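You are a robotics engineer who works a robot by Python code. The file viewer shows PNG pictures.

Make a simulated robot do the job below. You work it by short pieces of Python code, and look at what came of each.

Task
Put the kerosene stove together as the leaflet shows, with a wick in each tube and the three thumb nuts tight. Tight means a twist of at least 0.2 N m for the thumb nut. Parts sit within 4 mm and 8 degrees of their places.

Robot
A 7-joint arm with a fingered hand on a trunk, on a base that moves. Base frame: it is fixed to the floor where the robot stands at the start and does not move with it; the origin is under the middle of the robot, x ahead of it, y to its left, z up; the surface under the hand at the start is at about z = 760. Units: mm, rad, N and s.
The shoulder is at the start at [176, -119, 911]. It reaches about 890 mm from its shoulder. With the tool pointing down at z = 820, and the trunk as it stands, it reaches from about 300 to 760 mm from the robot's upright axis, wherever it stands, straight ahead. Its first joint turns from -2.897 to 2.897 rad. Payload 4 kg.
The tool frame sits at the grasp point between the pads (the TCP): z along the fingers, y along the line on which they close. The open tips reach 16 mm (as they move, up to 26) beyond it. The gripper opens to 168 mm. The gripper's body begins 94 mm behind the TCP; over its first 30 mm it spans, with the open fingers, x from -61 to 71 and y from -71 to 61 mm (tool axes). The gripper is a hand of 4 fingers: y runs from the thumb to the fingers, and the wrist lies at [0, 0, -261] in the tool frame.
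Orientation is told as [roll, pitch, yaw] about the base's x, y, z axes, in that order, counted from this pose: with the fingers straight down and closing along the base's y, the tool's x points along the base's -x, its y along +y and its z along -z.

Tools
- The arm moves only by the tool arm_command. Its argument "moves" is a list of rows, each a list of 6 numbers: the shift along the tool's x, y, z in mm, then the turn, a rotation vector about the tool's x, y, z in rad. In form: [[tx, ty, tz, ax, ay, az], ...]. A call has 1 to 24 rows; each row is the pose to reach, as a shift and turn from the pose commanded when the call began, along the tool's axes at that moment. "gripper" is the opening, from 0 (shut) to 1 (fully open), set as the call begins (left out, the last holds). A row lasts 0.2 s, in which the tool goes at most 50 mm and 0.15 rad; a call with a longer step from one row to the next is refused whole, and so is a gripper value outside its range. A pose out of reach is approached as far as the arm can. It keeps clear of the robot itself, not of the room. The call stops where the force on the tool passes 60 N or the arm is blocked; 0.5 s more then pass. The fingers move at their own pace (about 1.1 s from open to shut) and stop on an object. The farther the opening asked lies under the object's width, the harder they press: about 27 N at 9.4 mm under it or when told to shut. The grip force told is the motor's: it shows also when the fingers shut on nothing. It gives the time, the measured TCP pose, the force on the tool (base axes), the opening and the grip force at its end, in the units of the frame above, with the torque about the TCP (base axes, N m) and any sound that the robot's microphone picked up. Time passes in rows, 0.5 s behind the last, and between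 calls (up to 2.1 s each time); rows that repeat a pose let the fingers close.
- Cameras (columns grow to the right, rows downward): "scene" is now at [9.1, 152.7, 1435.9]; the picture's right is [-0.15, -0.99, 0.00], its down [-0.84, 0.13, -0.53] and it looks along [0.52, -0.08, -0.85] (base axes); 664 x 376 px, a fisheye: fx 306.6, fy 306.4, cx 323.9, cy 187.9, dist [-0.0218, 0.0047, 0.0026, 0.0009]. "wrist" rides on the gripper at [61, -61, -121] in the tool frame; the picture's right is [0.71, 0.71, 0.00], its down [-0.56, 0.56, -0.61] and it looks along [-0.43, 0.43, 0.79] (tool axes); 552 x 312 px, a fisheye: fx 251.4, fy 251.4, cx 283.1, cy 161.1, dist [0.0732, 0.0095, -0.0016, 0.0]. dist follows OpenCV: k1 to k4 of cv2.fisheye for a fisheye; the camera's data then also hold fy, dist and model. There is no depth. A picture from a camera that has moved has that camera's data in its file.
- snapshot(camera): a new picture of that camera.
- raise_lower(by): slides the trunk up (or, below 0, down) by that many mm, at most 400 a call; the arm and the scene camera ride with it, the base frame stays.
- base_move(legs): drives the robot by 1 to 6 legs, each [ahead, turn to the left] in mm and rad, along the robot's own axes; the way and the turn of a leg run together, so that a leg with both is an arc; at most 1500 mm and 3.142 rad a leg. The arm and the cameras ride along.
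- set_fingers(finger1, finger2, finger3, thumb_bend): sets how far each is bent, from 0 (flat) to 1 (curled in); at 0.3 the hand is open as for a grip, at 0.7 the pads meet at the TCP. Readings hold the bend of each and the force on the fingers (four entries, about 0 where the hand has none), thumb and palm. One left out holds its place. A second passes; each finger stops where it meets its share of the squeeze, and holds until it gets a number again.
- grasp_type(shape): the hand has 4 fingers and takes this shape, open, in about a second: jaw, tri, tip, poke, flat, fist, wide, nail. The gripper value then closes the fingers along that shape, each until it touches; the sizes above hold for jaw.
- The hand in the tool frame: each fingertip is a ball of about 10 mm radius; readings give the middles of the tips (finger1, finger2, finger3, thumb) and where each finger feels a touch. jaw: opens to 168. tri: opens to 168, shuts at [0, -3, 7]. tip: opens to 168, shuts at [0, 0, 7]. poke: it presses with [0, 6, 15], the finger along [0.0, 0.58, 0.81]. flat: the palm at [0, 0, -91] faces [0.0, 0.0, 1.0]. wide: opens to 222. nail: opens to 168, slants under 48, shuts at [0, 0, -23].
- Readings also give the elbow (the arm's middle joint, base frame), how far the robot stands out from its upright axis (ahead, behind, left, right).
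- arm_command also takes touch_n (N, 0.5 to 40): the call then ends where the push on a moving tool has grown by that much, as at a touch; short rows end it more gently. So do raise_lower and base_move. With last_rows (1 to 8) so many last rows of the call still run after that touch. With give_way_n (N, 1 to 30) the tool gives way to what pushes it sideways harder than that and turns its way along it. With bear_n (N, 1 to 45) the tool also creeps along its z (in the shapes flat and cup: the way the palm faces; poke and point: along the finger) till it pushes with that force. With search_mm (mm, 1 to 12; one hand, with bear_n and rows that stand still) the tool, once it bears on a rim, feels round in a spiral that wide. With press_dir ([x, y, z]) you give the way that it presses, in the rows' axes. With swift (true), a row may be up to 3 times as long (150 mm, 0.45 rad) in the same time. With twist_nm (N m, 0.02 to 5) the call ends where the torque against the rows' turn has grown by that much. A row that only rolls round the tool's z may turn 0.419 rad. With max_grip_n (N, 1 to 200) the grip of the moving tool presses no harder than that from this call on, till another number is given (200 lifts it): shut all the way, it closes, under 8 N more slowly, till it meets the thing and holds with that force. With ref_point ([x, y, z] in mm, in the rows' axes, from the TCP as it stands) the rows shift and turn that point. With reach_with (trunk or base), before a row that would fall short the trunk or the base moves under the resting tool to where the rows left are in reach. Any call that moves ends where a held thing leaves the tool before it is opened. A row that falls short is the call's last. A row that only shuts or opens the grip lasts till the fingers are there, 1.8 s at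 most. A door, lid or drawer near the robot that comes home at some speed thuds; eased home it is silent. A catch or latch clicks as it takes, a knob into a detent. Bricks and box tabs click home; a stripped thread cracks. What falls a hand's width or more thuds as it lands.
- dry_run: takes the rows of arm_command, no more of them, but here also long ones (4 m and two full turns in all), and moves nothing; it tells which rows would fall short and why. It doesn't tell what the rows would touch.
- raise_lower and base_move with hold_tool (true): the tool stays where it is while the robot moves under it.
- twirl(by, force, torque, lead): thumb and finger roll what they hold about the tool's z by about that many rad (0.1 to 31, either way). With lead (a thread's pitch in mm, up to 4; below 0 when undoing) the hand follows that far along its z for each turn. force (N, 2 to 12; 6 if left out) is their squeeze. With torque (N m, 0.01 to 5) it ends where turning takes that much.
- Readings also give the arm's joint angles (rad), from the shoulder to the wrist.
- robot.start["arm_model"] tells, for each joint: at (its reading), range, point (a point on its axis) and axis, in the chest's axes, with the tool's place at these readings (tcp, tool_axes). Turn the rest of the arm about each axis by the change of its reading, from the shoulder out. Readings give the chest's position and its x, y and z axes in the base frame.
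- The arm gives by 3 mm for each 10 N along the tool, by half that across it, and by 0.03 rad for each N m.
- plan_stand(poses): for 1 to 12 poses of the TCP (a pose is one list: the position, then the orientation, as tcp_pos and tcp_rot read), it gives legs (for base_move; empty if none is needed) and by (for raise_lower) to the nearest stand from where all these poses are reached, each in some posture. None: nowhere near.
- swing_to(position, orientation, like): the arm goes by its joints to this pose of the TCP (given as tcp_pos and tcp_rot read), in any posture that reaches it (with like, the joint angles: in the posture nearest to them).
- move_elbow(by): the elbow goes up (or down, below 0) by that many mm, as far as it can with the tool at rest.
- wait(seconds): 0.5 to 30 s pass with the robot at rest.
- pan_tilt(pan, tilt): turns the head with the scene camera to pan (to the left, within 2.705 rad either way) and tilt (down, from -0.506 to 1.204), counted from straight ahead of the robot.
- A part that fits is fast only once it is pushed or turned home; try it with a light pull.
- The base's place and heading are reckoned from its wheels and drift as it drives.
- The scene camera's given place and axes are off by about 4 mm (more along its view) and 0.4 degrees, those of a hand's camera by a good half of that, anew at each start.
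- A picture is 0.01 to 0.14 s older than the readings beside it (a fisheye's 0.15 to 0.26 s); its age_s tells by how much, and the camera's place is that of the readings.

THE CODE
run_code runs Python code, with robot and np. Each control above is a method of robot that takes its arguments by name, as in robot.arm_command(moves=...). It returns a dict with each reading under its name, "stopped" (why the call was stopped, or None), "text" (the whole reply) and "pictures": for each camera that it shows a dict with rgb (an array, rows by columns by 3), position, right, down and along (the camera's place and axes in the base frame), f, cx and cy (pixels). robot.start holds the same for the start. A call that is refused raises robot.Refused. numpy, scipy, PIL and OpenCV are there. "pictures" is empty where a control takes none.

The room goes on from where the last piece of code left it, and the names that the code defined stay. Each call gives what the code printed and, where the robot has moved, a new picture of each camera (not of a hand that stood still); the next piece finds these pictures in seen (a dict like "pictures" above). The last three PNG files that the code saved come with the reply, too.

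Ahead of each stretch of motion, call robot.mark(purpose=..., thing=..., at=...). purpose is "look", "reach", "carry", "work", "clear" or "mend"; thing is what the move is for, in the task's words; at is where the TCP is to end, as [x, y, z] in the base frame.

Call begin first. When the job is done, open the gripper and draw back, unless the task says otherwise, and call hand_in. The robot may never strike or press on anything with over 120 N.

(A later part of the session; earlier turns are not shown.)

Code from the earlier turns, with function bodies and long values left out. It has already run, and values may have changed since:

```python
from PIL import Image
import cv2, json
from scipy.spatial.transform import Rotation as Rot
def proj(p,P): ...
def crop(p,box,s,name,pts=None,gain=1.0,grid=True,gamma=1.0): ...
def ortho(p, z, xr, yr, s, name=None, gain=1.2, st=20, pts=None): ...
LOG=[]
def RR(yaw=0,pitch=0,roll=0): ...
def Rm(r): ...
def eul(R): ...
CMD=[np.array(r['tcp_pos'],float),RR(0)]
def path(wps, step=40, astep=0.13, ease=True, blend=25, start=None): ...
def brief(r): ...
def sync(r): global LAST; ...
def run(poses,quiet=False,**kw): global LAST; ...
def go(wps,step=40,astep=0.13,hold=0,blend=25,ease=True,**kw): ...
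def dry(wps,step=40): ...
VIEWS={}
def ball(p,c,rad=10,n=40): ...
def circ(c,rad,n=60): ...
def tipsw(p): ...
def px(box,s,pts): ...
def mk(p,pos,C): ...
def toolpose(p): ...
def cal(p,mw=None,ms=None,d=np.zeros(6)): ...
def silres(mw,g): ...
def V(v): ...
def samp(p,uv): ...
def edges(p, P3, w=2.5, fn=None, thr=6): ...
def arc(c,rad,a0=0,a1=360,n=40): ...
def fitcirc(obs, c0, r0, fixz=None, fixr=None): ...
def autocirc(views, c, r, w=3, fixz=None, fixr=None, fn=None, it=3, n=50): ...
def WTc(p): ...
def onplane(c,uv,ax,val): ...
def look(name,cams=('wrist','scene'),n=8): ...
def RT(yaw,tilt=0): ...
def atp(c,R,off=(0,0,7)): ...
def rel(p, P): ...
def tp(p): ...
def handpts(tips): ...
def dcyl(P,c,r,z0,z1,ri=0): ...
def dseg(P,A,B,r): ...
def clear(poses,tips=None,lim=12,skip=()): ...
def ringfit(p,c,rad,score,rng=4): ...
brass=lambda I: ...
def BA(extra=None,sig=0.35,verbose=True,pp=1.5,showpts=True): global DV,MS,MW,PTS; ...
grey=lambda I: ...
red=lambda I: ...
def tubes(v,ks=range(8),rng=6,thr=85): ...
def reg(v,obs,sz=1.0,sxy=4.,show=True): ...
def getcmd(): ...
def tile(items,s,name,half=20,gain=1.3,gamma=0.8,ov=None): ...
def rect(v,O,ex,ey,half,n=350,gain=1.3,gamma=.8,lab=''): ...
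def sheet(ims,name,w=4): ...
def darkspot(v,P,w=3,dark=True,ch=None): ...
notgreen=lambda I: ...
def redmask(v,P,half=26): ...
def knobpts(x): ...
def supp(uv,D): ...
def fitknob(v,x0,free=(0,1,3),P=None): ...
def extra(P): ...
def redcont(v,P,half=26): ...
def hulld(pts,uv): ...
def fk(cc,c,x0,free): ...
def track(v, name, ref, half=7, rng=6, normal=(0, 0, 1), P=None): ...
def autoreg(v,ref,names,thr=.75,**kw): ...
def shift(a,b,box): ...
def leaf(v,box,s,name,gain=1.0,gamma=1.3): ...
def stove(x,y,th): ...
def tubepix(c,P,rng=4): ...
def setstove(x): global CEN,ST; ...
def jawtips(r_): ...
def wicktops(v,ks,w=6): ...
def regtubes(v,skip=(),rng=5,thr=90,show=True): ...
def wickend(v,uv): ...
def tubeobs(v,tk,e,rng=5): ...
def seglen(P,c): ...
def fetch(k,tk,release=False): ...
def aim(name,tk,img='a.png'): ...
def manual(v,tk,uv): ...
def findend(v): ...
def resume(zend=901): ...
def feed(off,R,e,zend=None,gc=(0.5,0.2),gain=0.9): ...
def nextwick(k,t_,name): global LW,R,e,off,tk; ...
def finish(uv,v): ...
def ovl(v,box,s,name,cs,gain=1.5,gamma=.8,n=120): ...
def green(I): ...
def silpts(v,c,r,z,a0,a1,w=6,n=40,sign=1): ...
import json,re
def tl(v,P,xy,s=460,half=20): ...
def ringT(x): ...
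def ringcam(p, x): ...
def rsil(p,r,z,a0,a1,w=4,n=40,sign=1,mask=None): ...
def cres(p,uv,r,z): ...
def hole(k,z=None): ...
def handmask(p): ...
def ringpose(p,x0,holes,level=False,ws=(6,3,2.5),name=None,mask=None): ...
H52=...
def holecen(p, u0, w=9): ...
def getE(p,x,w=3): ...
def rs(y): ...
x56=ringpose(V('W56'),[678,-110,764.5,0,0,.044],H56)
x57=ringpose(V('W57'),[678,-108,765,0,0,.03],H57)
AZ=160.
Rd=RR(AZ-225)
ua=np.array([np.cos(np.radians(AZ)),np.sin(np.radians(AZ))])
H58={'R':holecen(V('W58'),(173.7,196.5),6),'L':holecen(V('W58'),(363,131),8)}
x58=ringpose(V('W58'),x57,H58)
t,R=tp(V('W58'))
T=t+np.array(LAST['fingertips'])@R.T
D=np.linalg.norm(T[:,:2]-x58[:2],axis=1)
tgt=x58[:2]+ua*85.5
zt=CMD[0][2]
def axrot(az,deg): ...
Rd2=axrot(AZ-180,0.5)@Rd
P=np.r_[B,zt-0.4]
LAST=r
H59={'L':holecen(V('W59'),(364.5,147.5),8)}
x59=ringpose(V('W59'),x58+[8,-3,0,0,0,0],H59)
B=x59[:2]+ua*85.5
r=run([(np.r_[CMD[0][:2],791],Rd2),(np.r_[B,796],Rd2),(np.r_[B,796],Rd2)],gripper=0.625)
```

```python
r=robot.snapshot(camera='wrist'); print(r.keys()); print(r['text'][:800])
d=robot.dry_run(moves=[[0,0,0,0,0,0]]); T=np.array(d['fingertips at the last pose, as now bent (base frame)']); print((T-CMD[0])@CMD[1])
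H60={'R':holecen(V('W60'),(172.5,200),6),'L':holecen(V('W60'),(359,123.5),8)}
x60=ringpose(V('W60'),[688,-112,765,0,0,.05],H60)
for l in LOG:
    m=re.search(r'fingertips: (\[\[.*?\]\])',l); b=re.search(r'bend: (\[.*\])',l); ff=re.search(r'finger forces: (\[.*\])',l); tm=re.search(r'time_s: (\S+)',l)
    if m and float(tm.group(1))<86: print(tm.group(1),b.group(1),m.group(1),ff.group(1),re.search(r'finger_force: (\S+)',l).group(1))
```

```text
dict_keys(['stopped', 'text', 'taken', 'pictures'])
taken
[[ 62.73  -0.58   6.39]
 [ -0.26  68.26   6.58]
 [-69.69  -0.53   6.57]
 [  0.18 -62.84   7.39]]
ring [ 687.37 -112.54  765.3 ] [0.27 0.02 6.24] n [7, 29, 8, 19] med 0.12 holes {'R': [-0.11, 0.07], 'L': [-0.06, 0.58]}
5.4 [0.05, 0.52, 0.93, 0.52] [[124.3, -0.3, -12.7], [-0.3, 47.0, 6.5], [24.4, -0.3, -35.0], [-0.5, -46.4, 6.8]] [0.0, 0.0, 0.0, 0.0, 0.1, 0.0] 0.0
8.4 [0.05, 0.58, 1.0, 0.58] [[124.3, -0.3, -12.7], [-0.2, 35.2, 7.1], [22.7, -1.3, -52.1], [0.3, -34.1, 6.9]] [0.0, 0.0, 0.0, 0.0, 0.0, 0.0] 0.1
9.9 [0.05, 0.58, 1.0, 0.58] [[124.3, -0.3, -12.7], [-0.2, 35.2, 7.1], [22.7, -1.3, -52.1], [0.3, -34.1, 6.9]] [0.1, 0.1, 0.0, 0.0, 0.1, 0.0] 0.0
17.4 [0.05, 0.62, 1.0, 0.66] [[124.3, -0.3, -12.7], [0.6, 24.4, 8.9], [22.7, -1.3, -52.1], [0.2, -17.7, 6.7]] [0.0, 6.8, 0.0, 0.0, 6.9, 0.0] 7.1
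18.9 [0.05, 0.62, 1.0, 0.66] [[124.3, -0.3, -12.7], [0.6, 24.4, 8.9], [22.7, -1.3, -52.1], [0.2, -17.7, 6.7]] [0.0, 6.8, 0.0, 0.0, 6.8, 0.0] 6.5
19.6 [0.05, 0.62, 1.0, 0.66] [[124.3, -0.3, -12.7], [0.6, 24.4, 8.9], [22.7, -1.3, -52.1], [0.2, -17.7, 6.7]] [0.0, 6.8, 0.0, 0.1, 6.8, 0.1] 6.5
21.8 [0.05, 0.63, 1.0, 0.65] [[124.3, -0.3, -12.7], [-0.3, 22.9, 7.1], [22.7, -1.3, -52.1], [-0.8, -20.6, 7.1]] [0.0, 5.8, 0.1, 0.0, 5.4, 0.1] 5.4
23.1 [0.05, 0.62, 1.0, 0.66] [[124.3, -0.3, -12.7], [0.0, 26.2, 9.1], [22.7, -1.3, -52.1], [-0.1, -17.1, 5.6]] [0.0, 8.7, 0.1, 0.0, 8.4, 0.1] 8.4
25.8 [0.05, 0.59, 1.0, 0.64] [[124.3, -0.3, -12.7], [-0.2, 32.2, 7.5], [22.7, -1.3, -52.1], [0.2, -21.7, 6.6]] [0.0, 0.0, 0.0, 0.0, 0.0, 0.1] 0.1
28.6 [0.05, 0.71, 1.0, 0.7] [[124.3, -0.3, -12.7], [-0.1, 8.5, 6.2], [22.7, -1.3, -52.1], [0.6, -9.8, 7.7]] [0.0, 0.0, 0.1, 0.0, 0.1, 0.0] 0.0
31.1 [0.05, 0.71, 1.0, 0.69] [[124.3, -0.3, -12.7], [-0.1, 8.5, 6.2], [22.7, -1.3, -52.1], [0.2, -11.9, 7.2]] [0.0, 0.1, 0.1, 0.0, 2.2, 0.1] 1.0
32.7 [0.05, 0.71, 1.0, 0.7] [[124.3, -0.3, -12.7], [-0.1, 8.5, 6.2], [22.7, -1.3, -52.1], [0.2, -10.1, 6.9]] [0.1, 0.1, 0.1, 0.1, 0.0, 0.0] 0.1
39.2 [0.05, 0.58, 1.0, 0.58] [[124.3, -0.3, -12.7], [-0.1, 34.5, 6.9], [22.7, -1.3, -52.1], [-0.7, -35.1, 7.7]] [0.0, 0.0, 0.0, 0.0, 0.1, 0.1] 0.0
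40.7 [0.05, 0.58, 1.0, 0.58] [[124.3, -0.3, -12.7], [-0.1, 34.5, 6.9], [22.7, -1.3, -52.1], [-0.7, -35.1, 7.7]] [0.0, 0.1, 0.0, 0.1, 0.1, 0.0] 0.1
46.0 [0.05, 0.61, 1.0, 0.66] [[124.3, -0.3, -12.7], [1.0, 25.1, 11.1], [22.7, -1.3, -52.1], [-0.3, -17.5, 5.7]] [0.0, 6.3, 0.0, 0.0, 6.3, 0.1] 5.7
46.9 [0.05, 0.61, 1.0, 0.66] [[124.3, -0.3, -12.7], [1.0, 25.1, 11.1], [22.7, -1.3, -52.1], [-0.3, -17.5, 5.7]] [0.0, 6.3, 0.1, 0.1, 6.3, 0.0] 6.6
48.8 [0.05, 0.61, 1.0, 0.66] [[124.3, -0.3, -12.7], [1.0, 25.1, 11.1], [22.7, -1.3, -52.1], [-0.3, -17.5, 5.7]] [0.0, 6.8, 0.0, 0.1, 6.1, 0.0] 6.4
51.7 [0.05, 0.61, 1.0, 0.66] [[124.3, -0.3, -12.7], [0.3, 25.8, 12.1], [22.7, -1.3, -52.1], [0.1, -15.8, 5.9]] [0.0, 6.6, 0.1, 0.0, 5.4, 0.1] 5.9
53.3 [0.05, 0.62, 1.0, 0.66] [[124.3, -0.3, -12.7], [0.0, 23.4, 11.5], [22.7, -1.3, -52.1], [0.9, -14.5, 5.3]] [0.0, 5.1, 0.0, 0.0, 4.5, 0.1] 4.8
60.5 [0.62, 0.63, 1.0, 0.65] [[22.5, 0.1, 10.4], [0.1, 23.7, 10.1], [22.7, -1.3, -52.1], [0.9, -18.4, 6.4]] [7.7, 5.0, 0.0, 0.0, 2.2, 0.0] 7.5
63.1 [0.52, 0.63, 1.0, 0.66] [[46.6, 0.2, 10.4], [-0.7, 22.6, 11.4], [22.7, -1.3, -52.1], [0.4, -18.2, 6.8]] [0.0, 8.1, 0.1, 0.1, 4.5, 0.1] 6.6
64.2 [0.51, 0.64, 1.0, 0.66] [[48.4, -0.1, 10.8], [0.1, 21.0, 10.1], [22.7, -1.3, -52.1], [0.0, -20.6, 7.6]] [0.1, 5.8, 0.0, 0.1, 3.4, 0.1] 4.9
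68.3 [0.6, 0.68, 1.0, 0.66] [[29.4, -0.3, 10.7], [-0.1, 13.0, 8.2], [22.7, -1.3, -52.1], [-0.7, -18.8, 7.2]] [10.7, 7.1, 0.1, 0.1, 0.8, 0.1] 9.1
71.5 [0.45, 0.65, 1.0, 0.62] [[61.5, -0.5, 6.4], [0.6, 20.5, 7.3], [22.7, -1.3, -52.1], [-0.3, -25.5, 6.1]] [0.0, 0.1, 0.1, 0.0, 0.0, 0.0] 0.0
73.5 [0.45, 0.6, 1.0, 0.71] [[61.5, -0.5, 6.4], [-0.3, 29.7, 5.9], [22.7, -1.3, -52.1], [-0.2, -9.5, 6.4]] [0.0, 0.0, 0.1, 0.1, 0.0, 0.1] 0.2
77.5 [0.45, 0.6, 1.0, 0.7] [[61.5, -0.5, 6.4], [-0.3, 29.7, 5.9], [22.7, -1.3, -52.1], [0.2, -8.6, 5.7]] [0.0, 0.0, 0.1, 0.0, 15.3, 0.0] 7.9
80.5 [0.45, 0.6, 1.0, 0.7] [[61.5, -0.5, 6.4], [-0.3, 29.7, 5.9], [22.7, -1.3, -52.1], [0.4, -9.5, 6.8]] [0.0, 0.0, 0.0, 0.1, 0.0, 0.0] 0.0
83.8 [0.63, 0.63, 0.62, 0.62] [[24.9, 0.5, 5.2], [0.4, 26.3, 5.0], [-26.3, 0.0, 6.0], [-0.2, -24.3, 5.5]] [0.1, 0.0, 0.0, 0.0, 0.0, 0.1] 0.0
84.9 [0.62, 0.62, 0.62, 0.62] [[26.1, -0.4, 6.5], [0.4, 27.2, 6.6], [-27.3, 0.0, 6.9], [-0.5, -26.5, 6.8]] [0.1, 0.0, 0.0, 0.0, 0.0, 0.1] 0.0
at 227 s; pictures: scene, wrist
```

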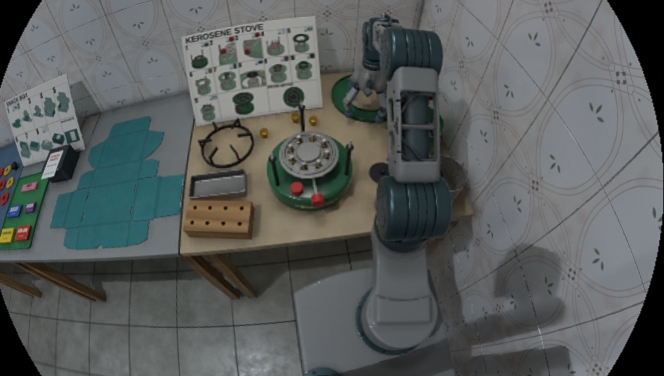

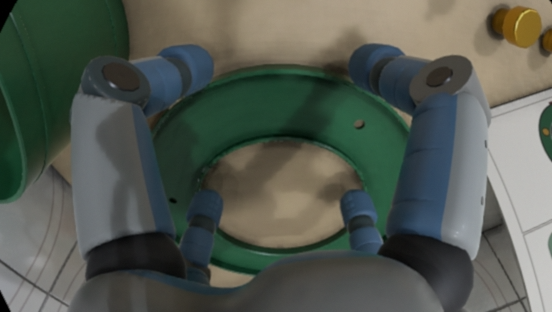

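```python
t,R=tp(V('W60')); tgt=x60[:2]+ua*85.3; B=CMD[0][:2]+0.8*(tgt-t[:2]); print(tgt,B)
r=run([(np.r_[B,z],Rd2) for z in (792,788)],quiet=True)
r=run([(np.r_[B,z],Rd2) for z in np.arange(786,773,-2)],touch_n=4); print(r['fingertips'],r['bend'])
```

```text
[607.21 -83.37] [607.66 -83.34]
t=230.4 stop=stopped in row 7: the force on the tool changed by as much as was asked; the commanded pose now lies on the row's line, as far along as the tool got pos=[607.9, -84.1, 777.5] rot=[  0.2   0.3 -65.1] F=[0.7, -0.1, 1.1] T=[-0.05, -0.05, 0.04] w=105.4 gf=0.0 ff=[0.0, 0.0, 1.1, 0.0, 0.1, 0.0] | touch=[None, None, [-66.3, -1.0, 17.4], None] | joints allow a turn about the tool's z of=[3.665, -2.618] | stops so far=1, the hardest at 73 N | stopped in row 7=the force on the tool changed by as much as was asked; the commanded pose now lies on the row's line, as far along as the tool got
   cmd-meas [0. 0. 0.] q [0.208, -0.091, 0.759, 1.381, -0.014, 1.002, -0.536] elbow [347.3, -58.0, 1162.8] chest z 997.0
[[63.7, 0.0, 7.0], [0.0, 62.9, 7.0], [-61.8, 0.9, 7.6], [-0.2, -62.9, 6.1]] [0.45, 0.45, 0.45, 0.45]
at 230 s; pictures: scene, wrist
```

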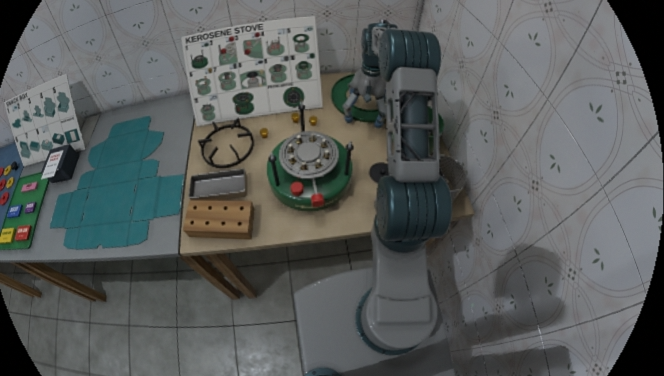

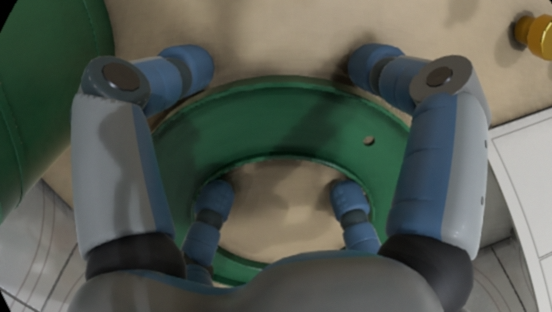

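```python
CMD[0]=getcmd(); CMD[1]=Rd2; print(CMD[0])
def sf(**kw):
    global LAST
    r=robot.set_fingers(**kw); LAST=r; LOG.append(r['text']); brief(r); print(r['fingertips'],r['bend']); return r
r=sf(finger1=0.505,thumb_bend=0.505)
look('61',('wrist',)); crop(VIEWS['W61'],(60,0,500,290),2.5,'a.png',gain=1.6,gamma=.8)
```

```text
[607.72 -83.53 776.92]
t=231.7 stop=None pos=[607.3, -84.1, 776.7] rot=[  0.1   0.4 -65.1] F=[-0.2, 0.4, 1.7] T=[-0.09, -0.06, -0.02] w=58.2 gf=1.1 ff=[0.1, 0.1, 1.9, 0.0, 0.1, 0.0] | mean force=[-0.46, 0.54, 1.86] | touch=[None, None, [-65.7, -2.0, 16.5], None] | stops so far=1, the hardest at 73 N
[[53.0, -0.7, 6.8], [0.0, 62.9, 7.0], [-61.8, 0.9, 7.6], [-0.5, -51.8, 7.5]] [0.5, 0.45, 0.45, 0.5]
61 cmd [607.72 -83.53 776.92] read [607.3 -84.1 776.7] cam [606.36 -85.58 777.56] [  0.09   0.51 -65.24]
at 232 s; pictures: scene, wrist, a.png
```

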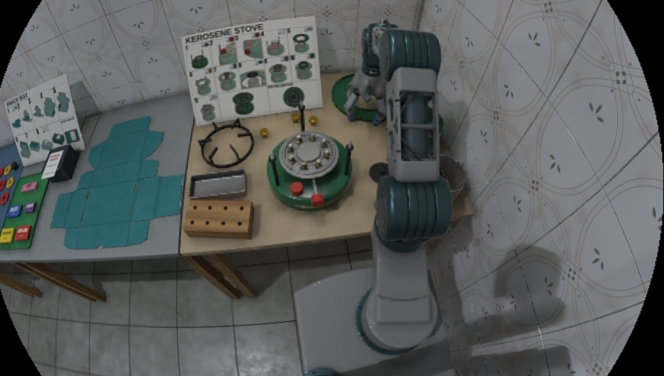

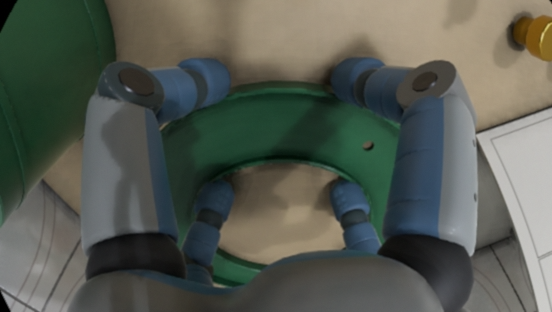

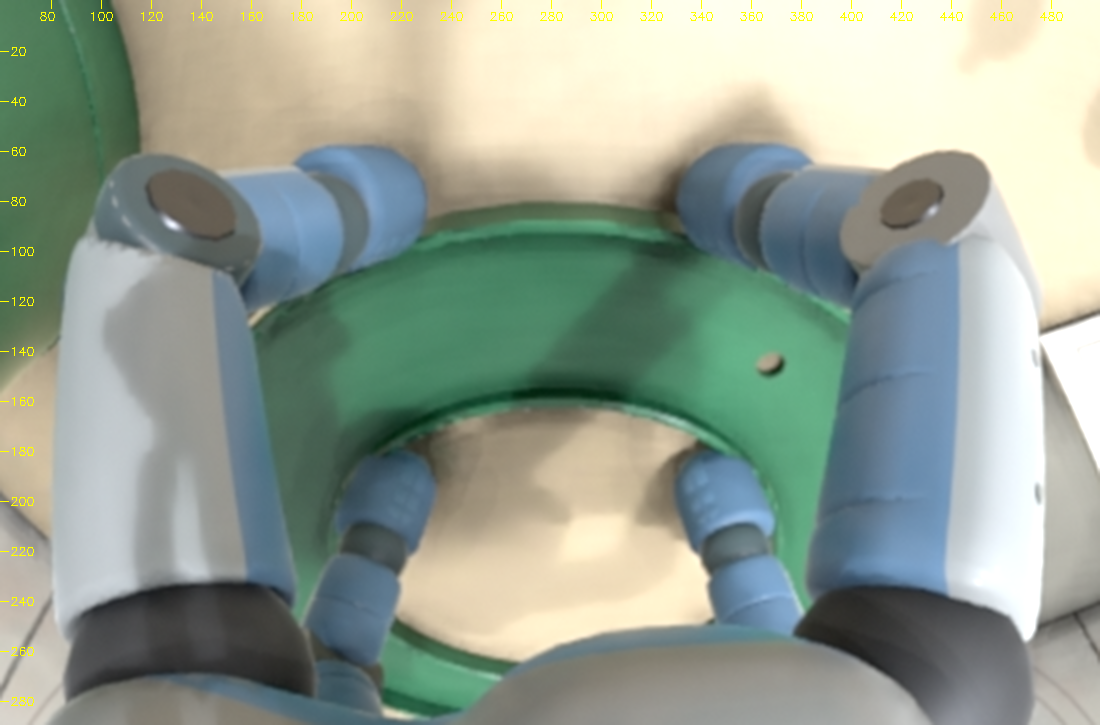

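```python
r=sf(finger1=0.565,thumb_bend=0.565)
look('62',('wrist',)); crop(VIEWS['W62'],(60,0,500,290),2.5,'a.png',gain=1.6,gamma=.8)
```

```text
t=233.0 stop=None pos=[607.5, -83.1, 778.7] rot=[  0.6  -0.1 -64.9] F=[-1.4, 1.4, 5.9] T=[-0.2, -0.46, 0.13] w=43.6 gf=30.6 ff=[8.5, 14.5, 18.8, 0.0, 18.3, 0.1] | mean force=[-0.35, 1.19, 4.74] | touch=[[38.3, 3.1, 6.4], [4.8, 66.8, 14.4], [-70.2, -4.4, 10.8], [-1.1, -37.4, 5.4]] | stops so far=1, the hardest at 73 N
[[43.5, 0.1, 6.6], [0.4, 61.5, 6.9], [-62.1, -0.8, 5.9], [-0.1, -39.6, 5.6]] [0.54, 0.45, 0.45, 0.55]
62 cmd [607.72 -83.53 776.92] read [607.5 -83.1 778.7] cam [607.06 -83.94 778.55] [  0.6   -0.09 -64.85]
at 233 s; pictures: scene, wrist, a.png
```

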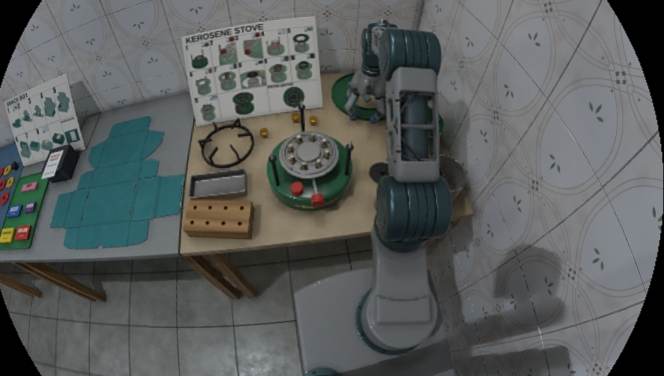

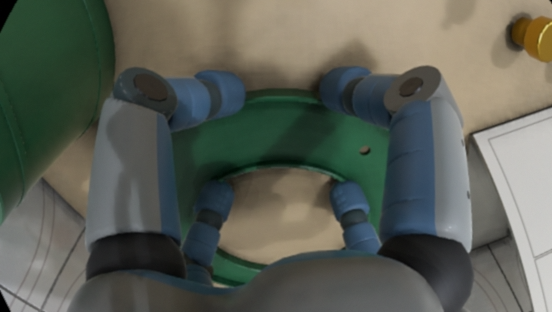

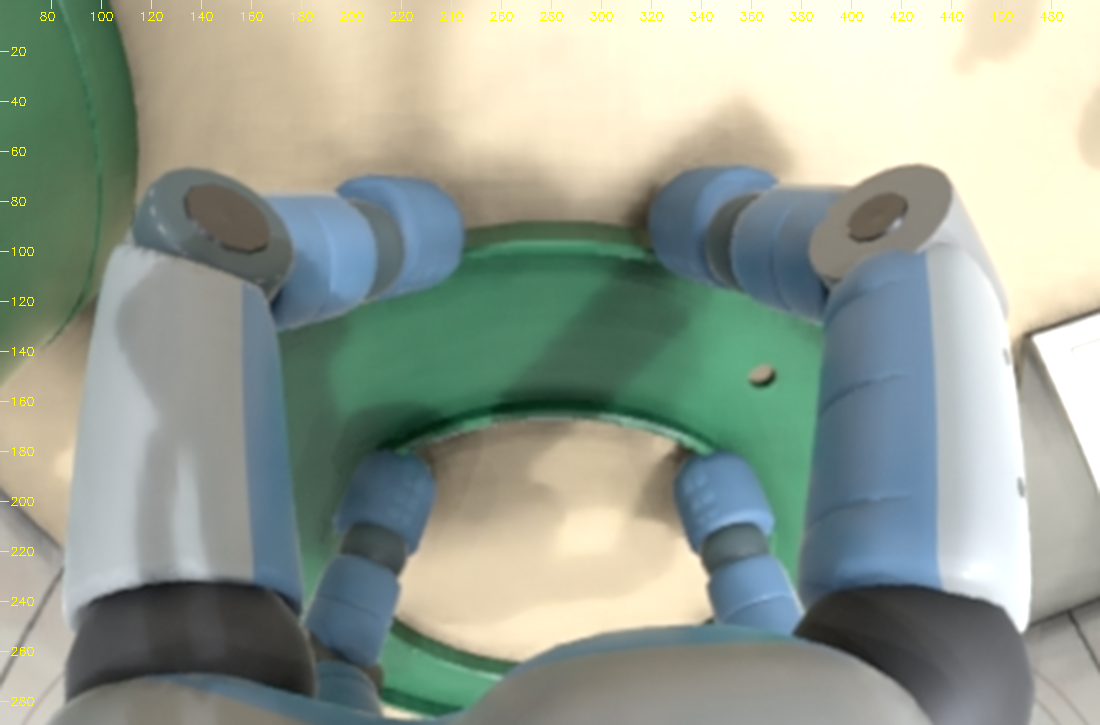

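```python
def inring(v,x,Pt):
    t,R=tp(V(v)); tr,Rr=ringT(x); Q=(t+np.array(Pt,float)@R.T-tr)@Rr
    return np.c_[np.hypot(Q[:,0],Q[:,1]),np.degrees(np.arctan2(Q[:,1],Q[:,0]))%360,Q[:,2]].round(1)
H62={'L':holecen(V('W62'),(364,149.5),8)}
x62=ringpose(V('W62'),x60+[6,-2,0,0,0,0],H62,name='a.png')
print(inring('W62',x62,LAST['touch'])); print(inring('W62',x62,LAST['fingertips']))
H61={'L':holecen(V('W61'),(367.5,145),8)}
x61=ringpose(V('W61'),x60+[2,-1,0,0,0,0],H61); print(inring('W61',x61,VIEWS['W61']['tips']))
x52=ringpose(V('W52'),[676.5,-110.8,765.3,0,0,.045],H52); print(inring('W52',x52,[[72.0,-3.8,12.5],[-4.3,72.2,12.8],[-73.7,-3.5,12.7],[-4.2,-74.4,12.2]]),inring('W52',x52,VIEWS['W52']['tips']))
print(inring('W56',x56,[[0.7,27.3,7.8],[-0.6,-25.0,6.2]]),inring('W56',x56,VIEWS['W56']['tips']))
print(inring('W59',x59,[[5.0,64.4,14.8],[-67.3,-3.7,17.0],[-2.9,-38.3,14.7]]),inring('W59',x59,VIEWS['W59']['tips']))
crop(VIEWS['W62'],(180,150,390,240),6,'b.png',gain=1.8,gamma=.8)
```

```text
ring [ 697.71 -115.89  760.69] [-1.53 -1.66  4.13] n [4, 12, 4, 12] med 0.23 holes {'L': [0.07, -0.1]}
[[123.7 142.8  16.2]
 [ 72.  112.2   6.8]
 [ 72.7 203.4   8.1]
 [124.4 169.1  16. ]]
[[129.7 142.7  16.2]
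 [ 67.7 116.7  14.2]
 [ 69.2 197.   13.3]
 [126.8 169.2  15.9]]
ring [ 688.48 -115.43  765.08] [0.26 0.29 5.38] n [2, 11, 5, 12] med 0.11 holes {'L': [-0.09, 0.66]}
[[130.7 138.1   5.3]
 [ 61.6 108.6   5.2]
 [ 61.2 199.6   4.2]
 [129.2 171.2   4.2]]
ring [ 676.47 -110.8   765.39] [0.45 0.22 2.58] n [19, 28, 23] med 0.12 holes {'L': [0.21, -0.16], 'F': [-0.08, 0.27]}
[[ 71.5 128.4   3.3]
 [ 74.8  33.7   3.4]
 [ 74.2 306.5   4. ]
 [ 72.1 221.1   4.2]] [[ 66.2 125.3   8.6]
 [ 69.   36.8   9.6]
 [ 67.5 309.6   9.2]
 [ 65.  217.5  10.6]]
[[ 70.5 180.7   5. ]
 [122.8 181.5   6.7]] [[155.5 130.   22.2]
 [ 65.2 180.9   7.2]
 [156.4 232.5  24. ]
 [128.3 181.2   6.7]]
[[ 72.8 116.1  12.4]
 [ 72.2 202.5   8.4]
 [124.9 171.6  13.7]] [[132.9 143.5  16.8]
 [ 67.4 118.6  19.9]
 [ 68.9 198.6  18.6]
 [127.7 170.9  14.2]]
at 233 s; pictures: a.png, b.png
```

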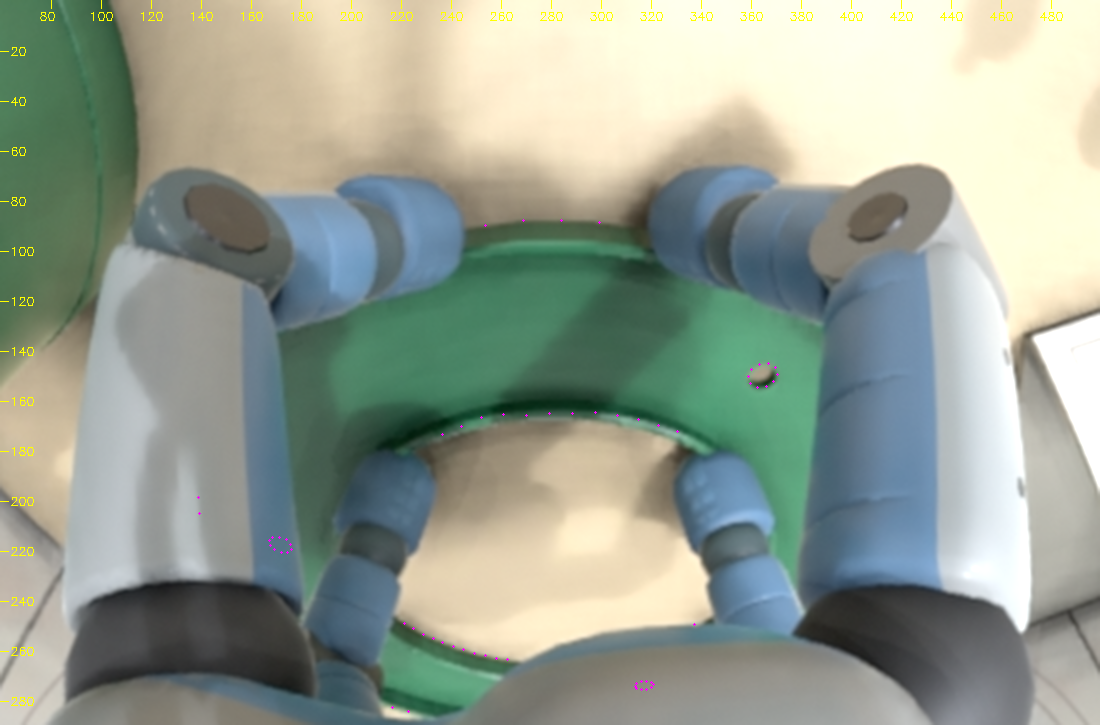

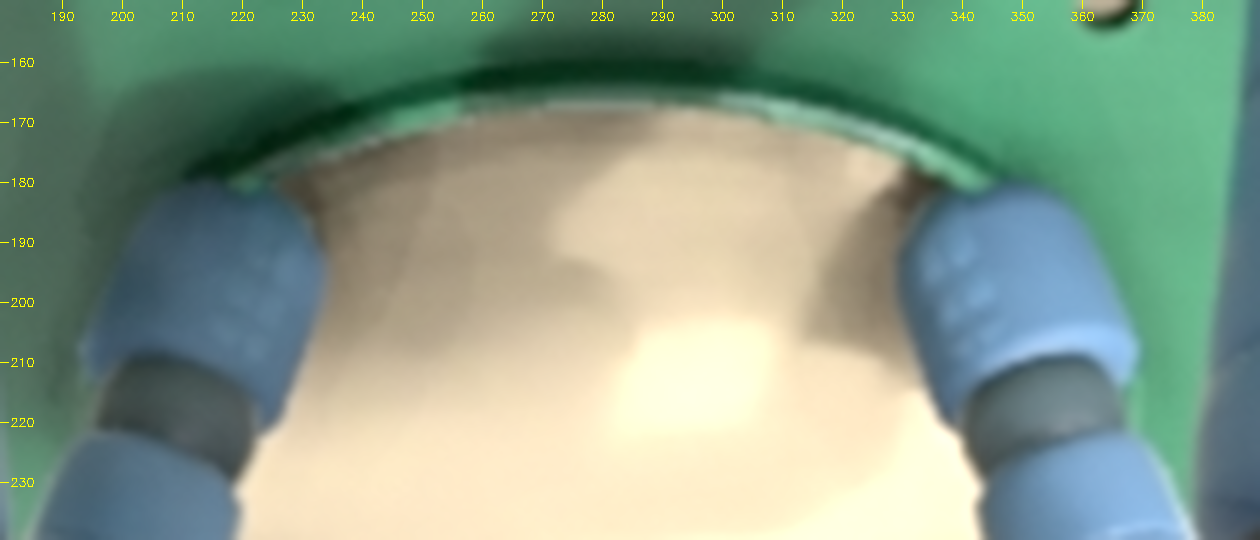

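```python
robot.mark(purpose='mend',thing='top ring',at=[597.,-116.,800.])
r=sf(finger1=0.46,thumb_bend=0.46)
Rn=RR(-88); B=np.array([597.,-118.])
print(clear([(np.r_[B,812],Rn)],[[124,0,-13],[0,94,7],[-124,0,-13],[0,-94,7]],lim=40,skip=('table',)))
r=go([(CMD[0]+[0,0,24],Rd),(np.r_[B,806],Rn)],25,blend=10)
r=robot.grasp_type(shape='nail'); LAST=r; LOG.append(r['text'])
r=run([(np.r_[B,z],Rn) for z in (805,804,803,802,801,800,800)],gripper=0.32); print(r['fingertips'],r['bend'])
look('63'); crop(VIEWS['W63'],(60,0,500,290),2.5,'a.png',gain=1.6,gamma=.8)
d=robot.dry_run(moves=[[0,0,0,0,0,0]]); T=np.array(d['fingertips at the last pose, as now bent (base frame)']); print((T-CMD[0])@CMD[1])
```

```text
t=234.1 stop=None pos=[608.1, -85.7, 776.9] rot=[  0.3   0.5 -65.1] F=[1.4, -0.3, 1.8] T=[-0.13, -0.08, 0.04] w=70.7 gf=0.9 ff=[0.1, 0.5, 1.8, 0.1, 0.1, 0.0] | mean force=[0.85, 0.24, 3.23] | touch=[None, [8.0, 61.2, 9.7], [-65.8, -3.3, 14.8], None] | stops so far=1, the hardest at 73 N
[[62.0, 0.0, 7.2], [-0.6, 60.6, 6.6], [-61.6, 0.0, 6.6], [0.5, -60.1, 5.9]] [0.45, 0.45, 0.45, 0.46]
{'casing': (13.8, 'f4dist', [597.0, -118.0, 812.0])}
t=235.8 stop=None pos=[595.8, -115.4, 804.8] rot=[  0.4   0.3 -88.3] F=[0.5, -0.5, 0.2] T=[-0.02, 0.01, -0.02] w=69.5 gf=0.1 ff=[0.1, 0.0, 0.1, 0.1, 0.0, 0.0] | joints allow a turn about the tool's z of=[3.316, -2.967] | stops so far=1, the hardest at 73 N
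   cmd-meas [ 1.2 -2.6  1.2] q [0.202, -0.01, 0.677, 1.419, -0.014, 1.04, -0.208] elbow [333.1, -67.8, 1177.2] chest z 997.1
t=240.1 stop=None pos=[597.0, -117.6, 800.5] rot=[  0.3   0.2 -88.3] F=[-0.6, 0.3, 0.1] T=[-0.03, 0.0, 0.0] w=53.9 gf=0.1 ff=[0.0, 0.0, 0.1, 0.0, 0.1, 0.0] | joints allow a turn about the tool's z of=[3.316, -2.967] | stops so far=1, the hardest at 73 N
   cmd-meas [ 0.  -0.4 -0.5] q [0.202, -0.01, 0.693, 1.414, -0.012, 1.03, -0.209] elbow [334.4, -70.6, 1177.5] chest z 997.1
[[124.1, -0.4, -13.5], [0.2, 35.3, -15.8], [-124.2, -0.1, -12.7], [-0.4, -35.9, -16.4]] [0.04, 0.61, 0.04, 0.45]
63 cmd [ 597. -118.  800.] read [ 597.  -117.6  800.5] cam [ 596.11 -118.69  800.59] [  0.35   0.27 -88.3 ]
[[ 124.06    0.33  -13.  ]
 [  -0.22   35.01  -16.  ]
 [-124.03   -1.33  -12.  ]
 [   0.29  -37.01  -16.  ]]
at 240 s; pictures: scene, wrist, a.png
```

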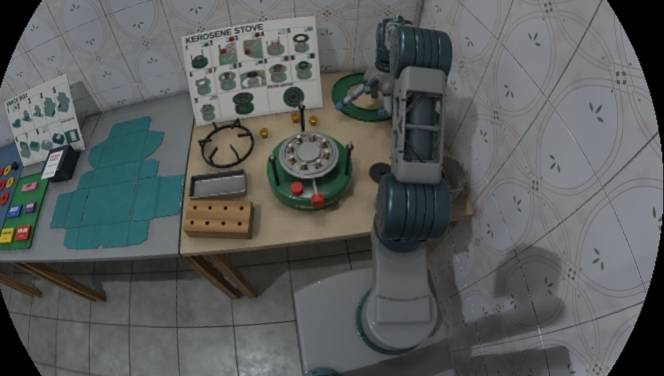

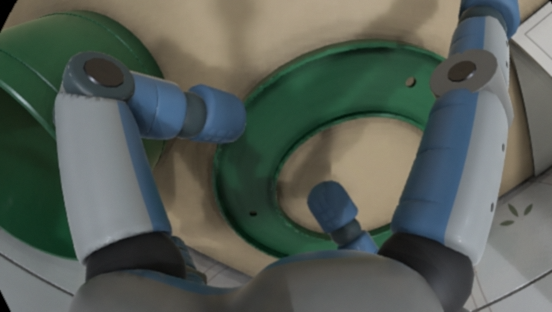

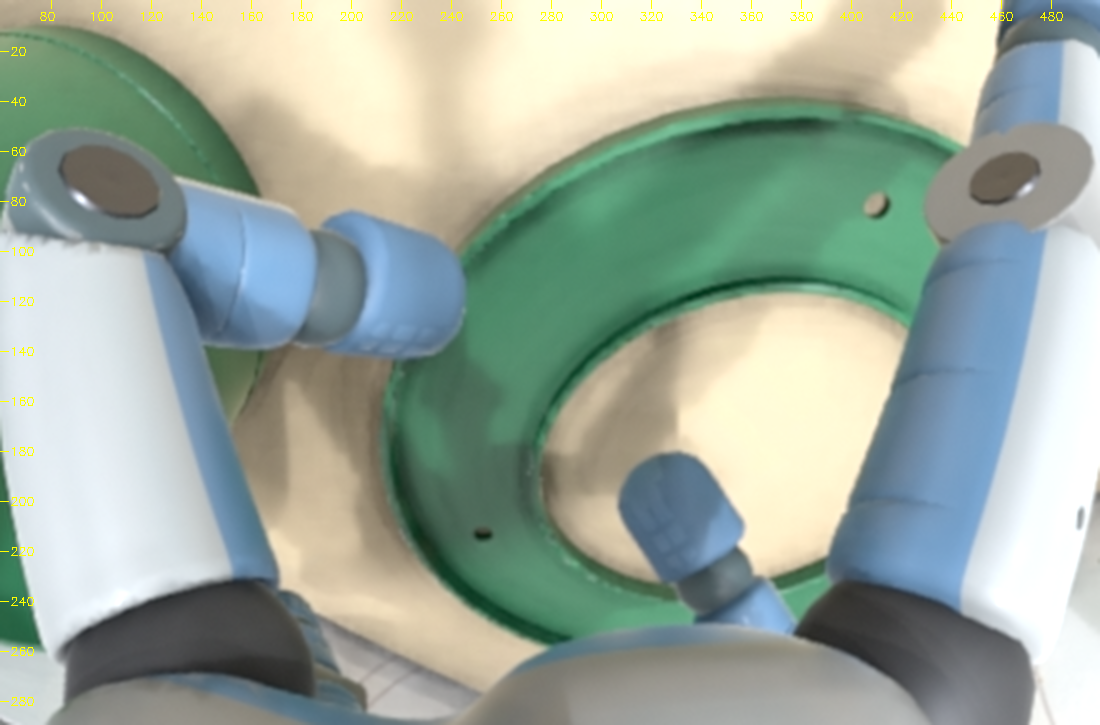

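```python
H63={'R':holecen(V('W63'),(253,213),7),'L':holecen(V('W63'),(410,81),9)}
x63=ringpose(V('W63'),[694,-115,765,0,0,.07],H63)
def wallview(v,X,yr=(-320,120),zr=(740,960),s=2):
    ys=np.arange(yr[1],yr[0],-1/s); zs=np.arange(zr[1],zr[0],-1/s); Z,Y=np.meshgrid(zs,ys,indexing='ij'); uv=proj(V(v),np.stack([np.full_like(Z,X),Y,Z],-1)).astype(np.float32)
    return np.clip(cv2.remap(VIEWS[v]['f32'],uv[...,0],uv[...,1],cv2.INTER_CUBIC)*1.3,0,255).astype(np.uint8)
Image.fromarray(np.vstack([wallview(v,845) for v in ('S0','W19','W50')])).save('a.png')
ortho(V('S0'),760.5,(560,900),(-340,100),2.5,'b.png')
```

```text
ring [ 690.67 -115.04  765.29] [-0.11 -0.31  4.91] n [19, 18, 16, 23] med 0.22 holes {'R': [0.18, 0.25], 'L': [0.11, 0.89]}
at 240 s; pictures: a.png, b.png
```

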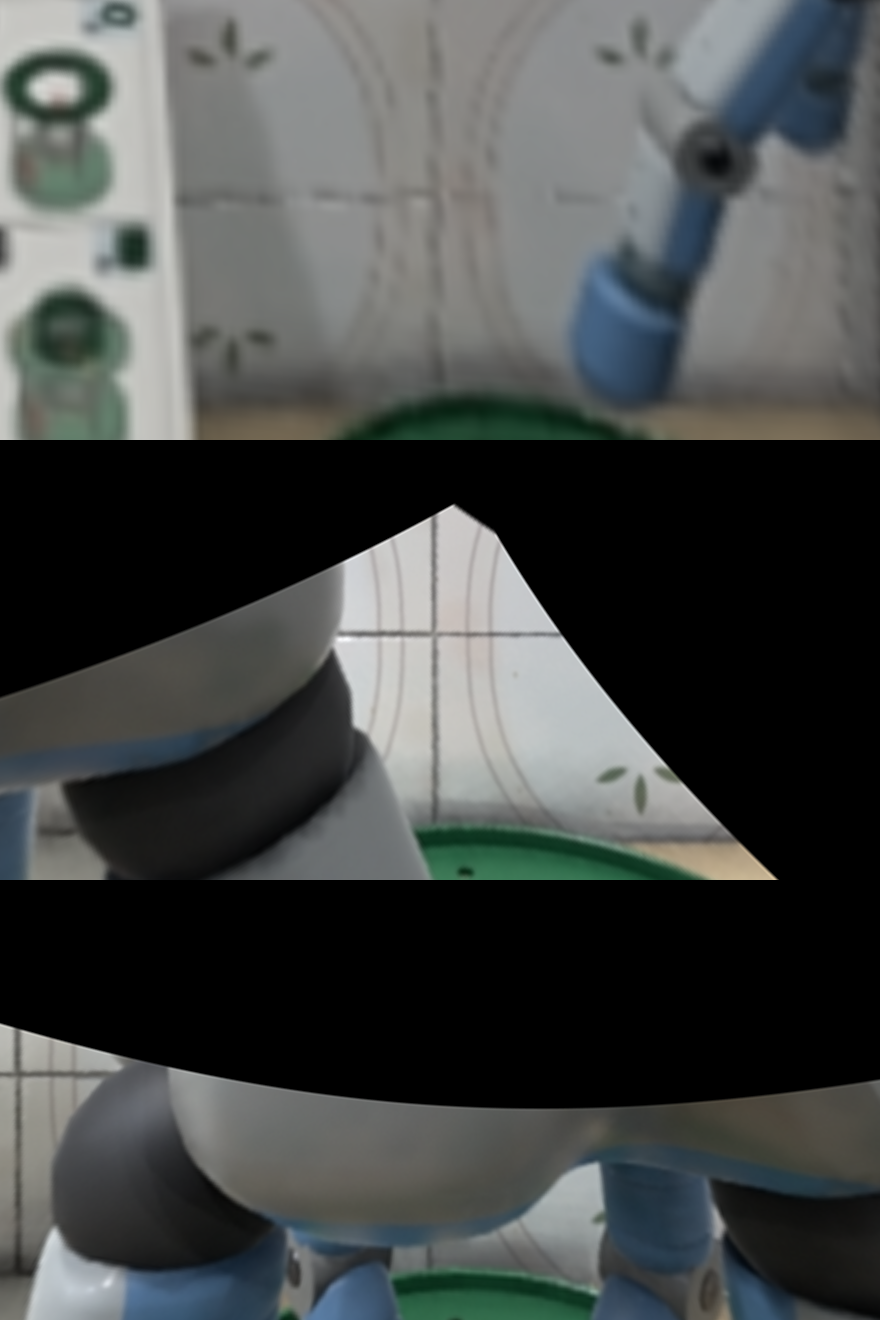

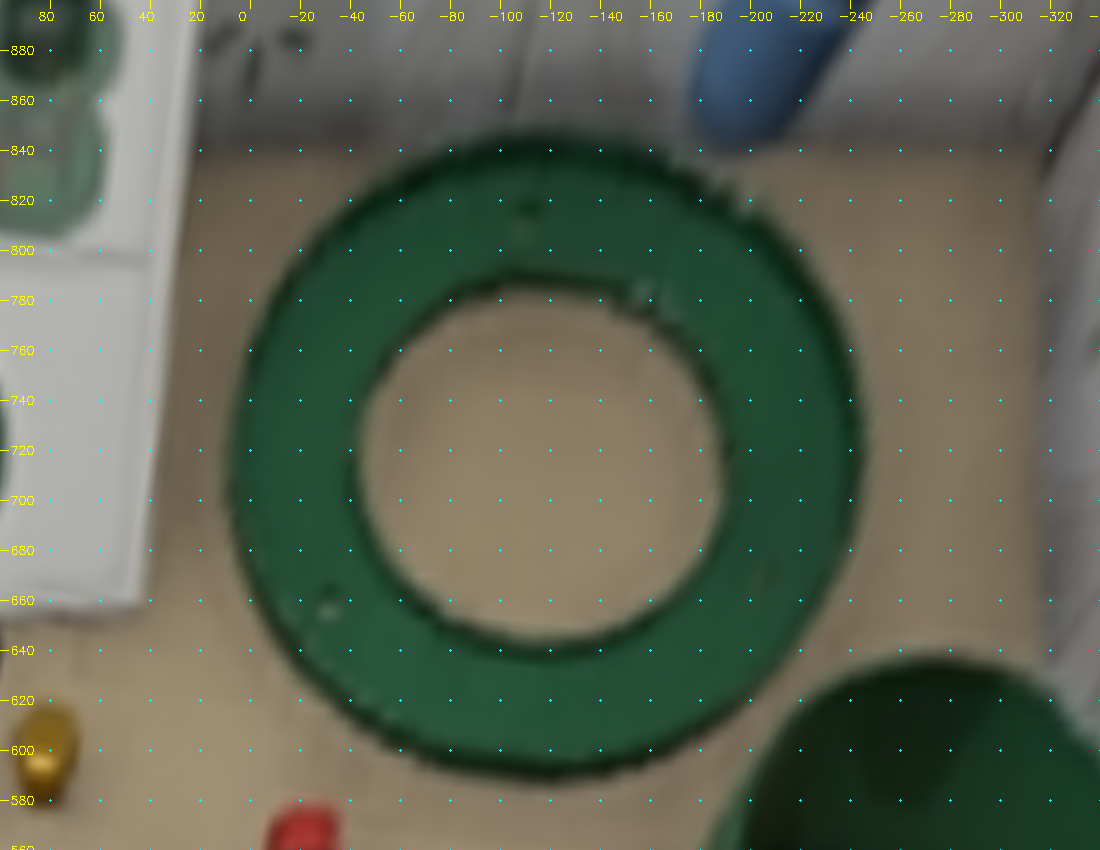

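```python
Rn=axrot(180,0.7)@RR(-90); B=np.array([593.7,-114.4])
robot.mark(purpose='reach',thing='top ring',at=[float(B[0]),float(B[1]),763.5])
r=run([(np.r_[B,z],Rn) for z in (793,782,773)],gripper=0.357,quiet=True); print(r['fingertips'])
r=run([(np.r_[B,z],Rn) for z in np.arange(770.5,758,-2)],touch_n=3); print(r['fingertips'])
CMD[0]=getcmd(); CMD[1]=Rn; print(CMD[0]); P=CMD[0].copy()
if r['stopped'] and P[2]<766:
    robot.mark(purpose='work',thing='top ring',at=[629.,float(B[1]),float(P[2])])
    r=run([(np.r_[x,B[1],P[2]+0.2],Rn) for x in np.arange(598,641,4.5)],touch_n=6); print(r['fingertips'])
    look('64',('wrist',)); crop(VIEWS['W64'],(60,0,500,290),2.5,'a.png',gain=1.6,gamma=.8)
```

```text
[[124.1, -0.4, -13.5], [-0.3, 40.3, -8.5], [-124.2, -0.1, -12.7], [-0.4, -39.1, -8.2]]
t=243.1 stop=stopped in row 7: the force on the tool changed by as much as was asked; the commanded pose now lies on the row's line, as far along as the tool got pos=[593.6, -114.6, 764.0] rot=[  1.1   0.3 -90.4] F=[0.0, -0.8, 1.7] T=[-0.01, 0.06, -0.06] w=60.1 gf=0.0 ff=[0.1, 0.0, 0.0, 0.0, 0.9, 0.1] | touch=[None, None, None, [-2.0, -38.8, 2.8]] | joints allow a turn about the tool's z of=[3.316, -2.967] | stops so far=1, the hardest at 73 N | stopped in row 7=the force on the tool changed by as much as was asked; the commanded pose now lies on the row's line, as far along as the tool got
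   cmd-meas [0. 0. 0.] q [0.195, -0.005, 0.73, 1.487, -0.01, 0.908, -0.173] elbow [344.5, -68.2, 1166.8] chest z 997.1
[[124.1, -0.4, -13.5], [-0.3, 40.3, -8.5], [-124.2, -0.1, -12.7], [-0.4, -39.1, -8.2]]
[ 593.53 -114.    764.02]
t=244.6 stop=stopped in row 5: the force on the tool changed by as much as was asked; the commanded pose now lies on the row's line, as far along as the tool got pos=[606.1, -113.1, 763.2] rot=[  1.    0.3 -90.4] F=[-0.5, -1.1, -0.6] T=[0.01, 0.02, 0.0] w=60.1 gf=0.0 ff=[0.0, 0.0, 0.1, 0.0, 0.1, 0.1] | joints allow a turn about the tool's z of=[3.316, -2.967] | stops so far=1, the hardest at 73 N | stopped in row 5=the force on the tool changed by as much as was asked; the commanded pose now lies on the row's line, as far along as the tool got
   cmd-meas [0. 0. 0.] q [0.19, -0.005, 0.773, 1.408, -0.01, 0.942, -0.168] elbow [349.9, -67.7, 1157.1] chest z 997.1
[[124.1, -0.4, -13.5], [-0.3, 40.3, -8.5], [-124.2, -0.1, -12.7], [-0.2, -40.8, -7.7]]
64 cmd [ 606.1 -113.1  763.2] read [ 606.1 -113.1  763.2] cam [ 605.77 -114.3   763.45] [  1.07   0.2  -90.37]
at 245 s; pictures: scene, wrist, a.png
```

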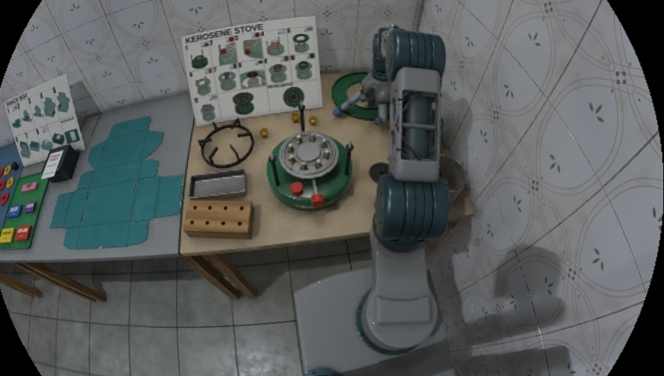

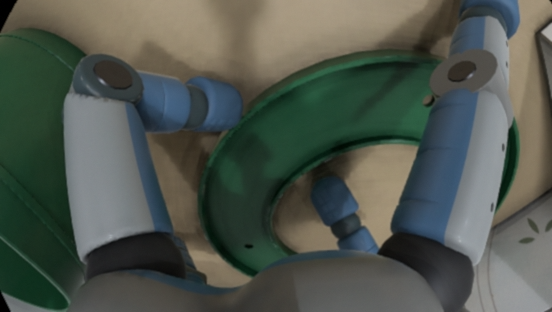

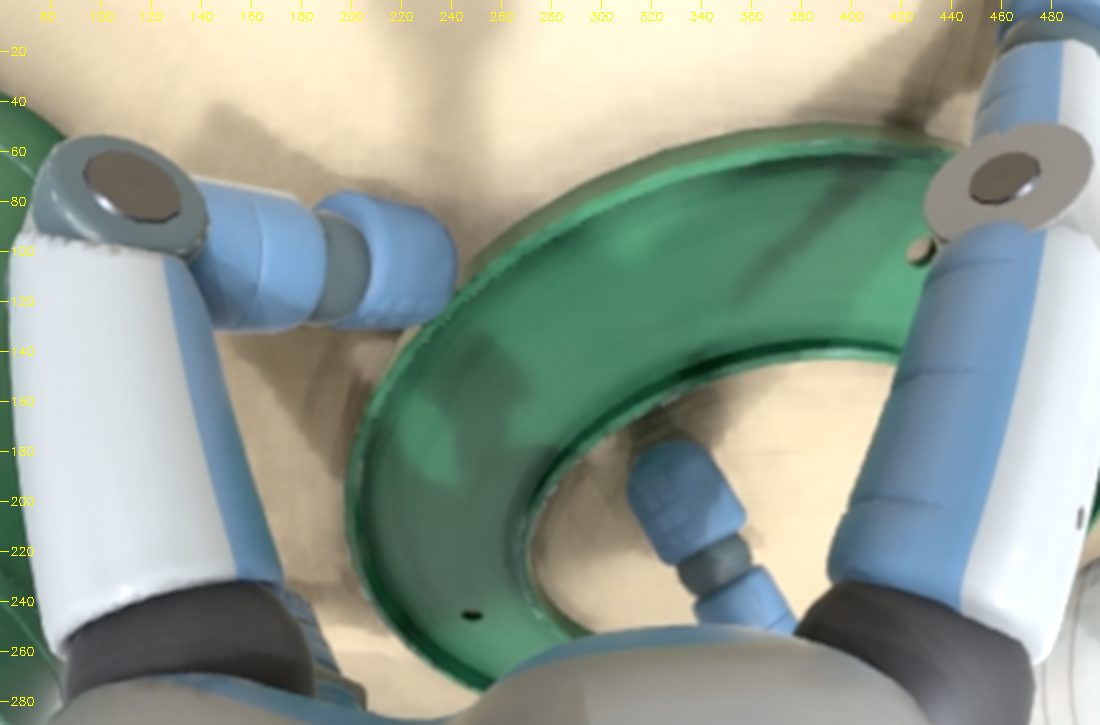

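```python
H64={'R':holecen(V('W64'),(248.5,245.5),7),'L':(427.8,100.3)}
x64=ringpose(V('W64'),[698,-115,765,0,0,.08],H64); print(inring('W64',x64,LAST['fingertips']))
CMD[1]=Rn; CMD[0]=getcmd(); print(CMD[0]); Z=P[2]+0.7
r=run([(np.r_[x,B[1],Z],Rn) for x in (609,613,617,620)],touch_n=14); print(r['fingertips'])
look('65',('wrist',)); x65=ringpose(V('W65'),x64+[13,0,0,0,0,0],{'R':holecen(V('W65'),H64['R'],8)}); print(inring('W65',x65,LAST['fingertips']))
```

```text
ring [ 696.84 -114.09  765.03] [ 0.24 -0.13  5.77] n [30, 8, 12, 13] med 0.13 holes {'R': [0.85, 1.87], 'L': [0.02, 0.15]}
[[153.7 120.5  12. ]
 [ 50.9 175.1   7.8]
 [154.8 227.7  11.4]
 [132.  174.3   5.7]]
[ 607.13 -114.85  764.4 ]
t=245.9 stop=None pos=[620.0, -114.6, 765.8] rot=[  1.    0.3 -90.4] F=[-1.3, -0.8, 0.5] T=[-0.01, 0.03, 0.02] w=60.1 gf=0.0 ff=[0.0, 0.0, 0.0, 0.1, 1.3, 0.0] | touch=[None, None, None, [-0.3, -35.1, -7.7]] | joints allow a turn about the tool's z of=[3.316, -2.967] | stops so far=1, the hardest at 73 N
   cmd-meas [ 0.    0.2  -1.08] q [0.187, -0.005, 0.826, 1.309, -0.01, 0.991, -0.162] elbow [357.8, -71.4, 1147.7] chest z 997.0
[[124.1, -0.4, -13.5], [-0.3, 40.3, -8.5], [-124.2, -0.1, -12.7], [-0.2, -40.8, -7.7]]
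65 cmd [ 620.   -114.4   764.72] read [ 620.  -114.6  765.8] cam [ 618.8  -114.77  764.21] [  1.05   0.21 -90.47]
ring [ 706.71 -115.32  764.79] [0.59 0.73 3.83] n [29, 8, 3] med 0.23 holes {'R': [-0.26, 0.17]}
[[152.5 121.3  11. ]
 [ 47.9 176.2   8. ]
 [152.5 230.3  11.8]
 [128.9 175.8   4.7]]
at 246 s; pictures: scene, wrist
```

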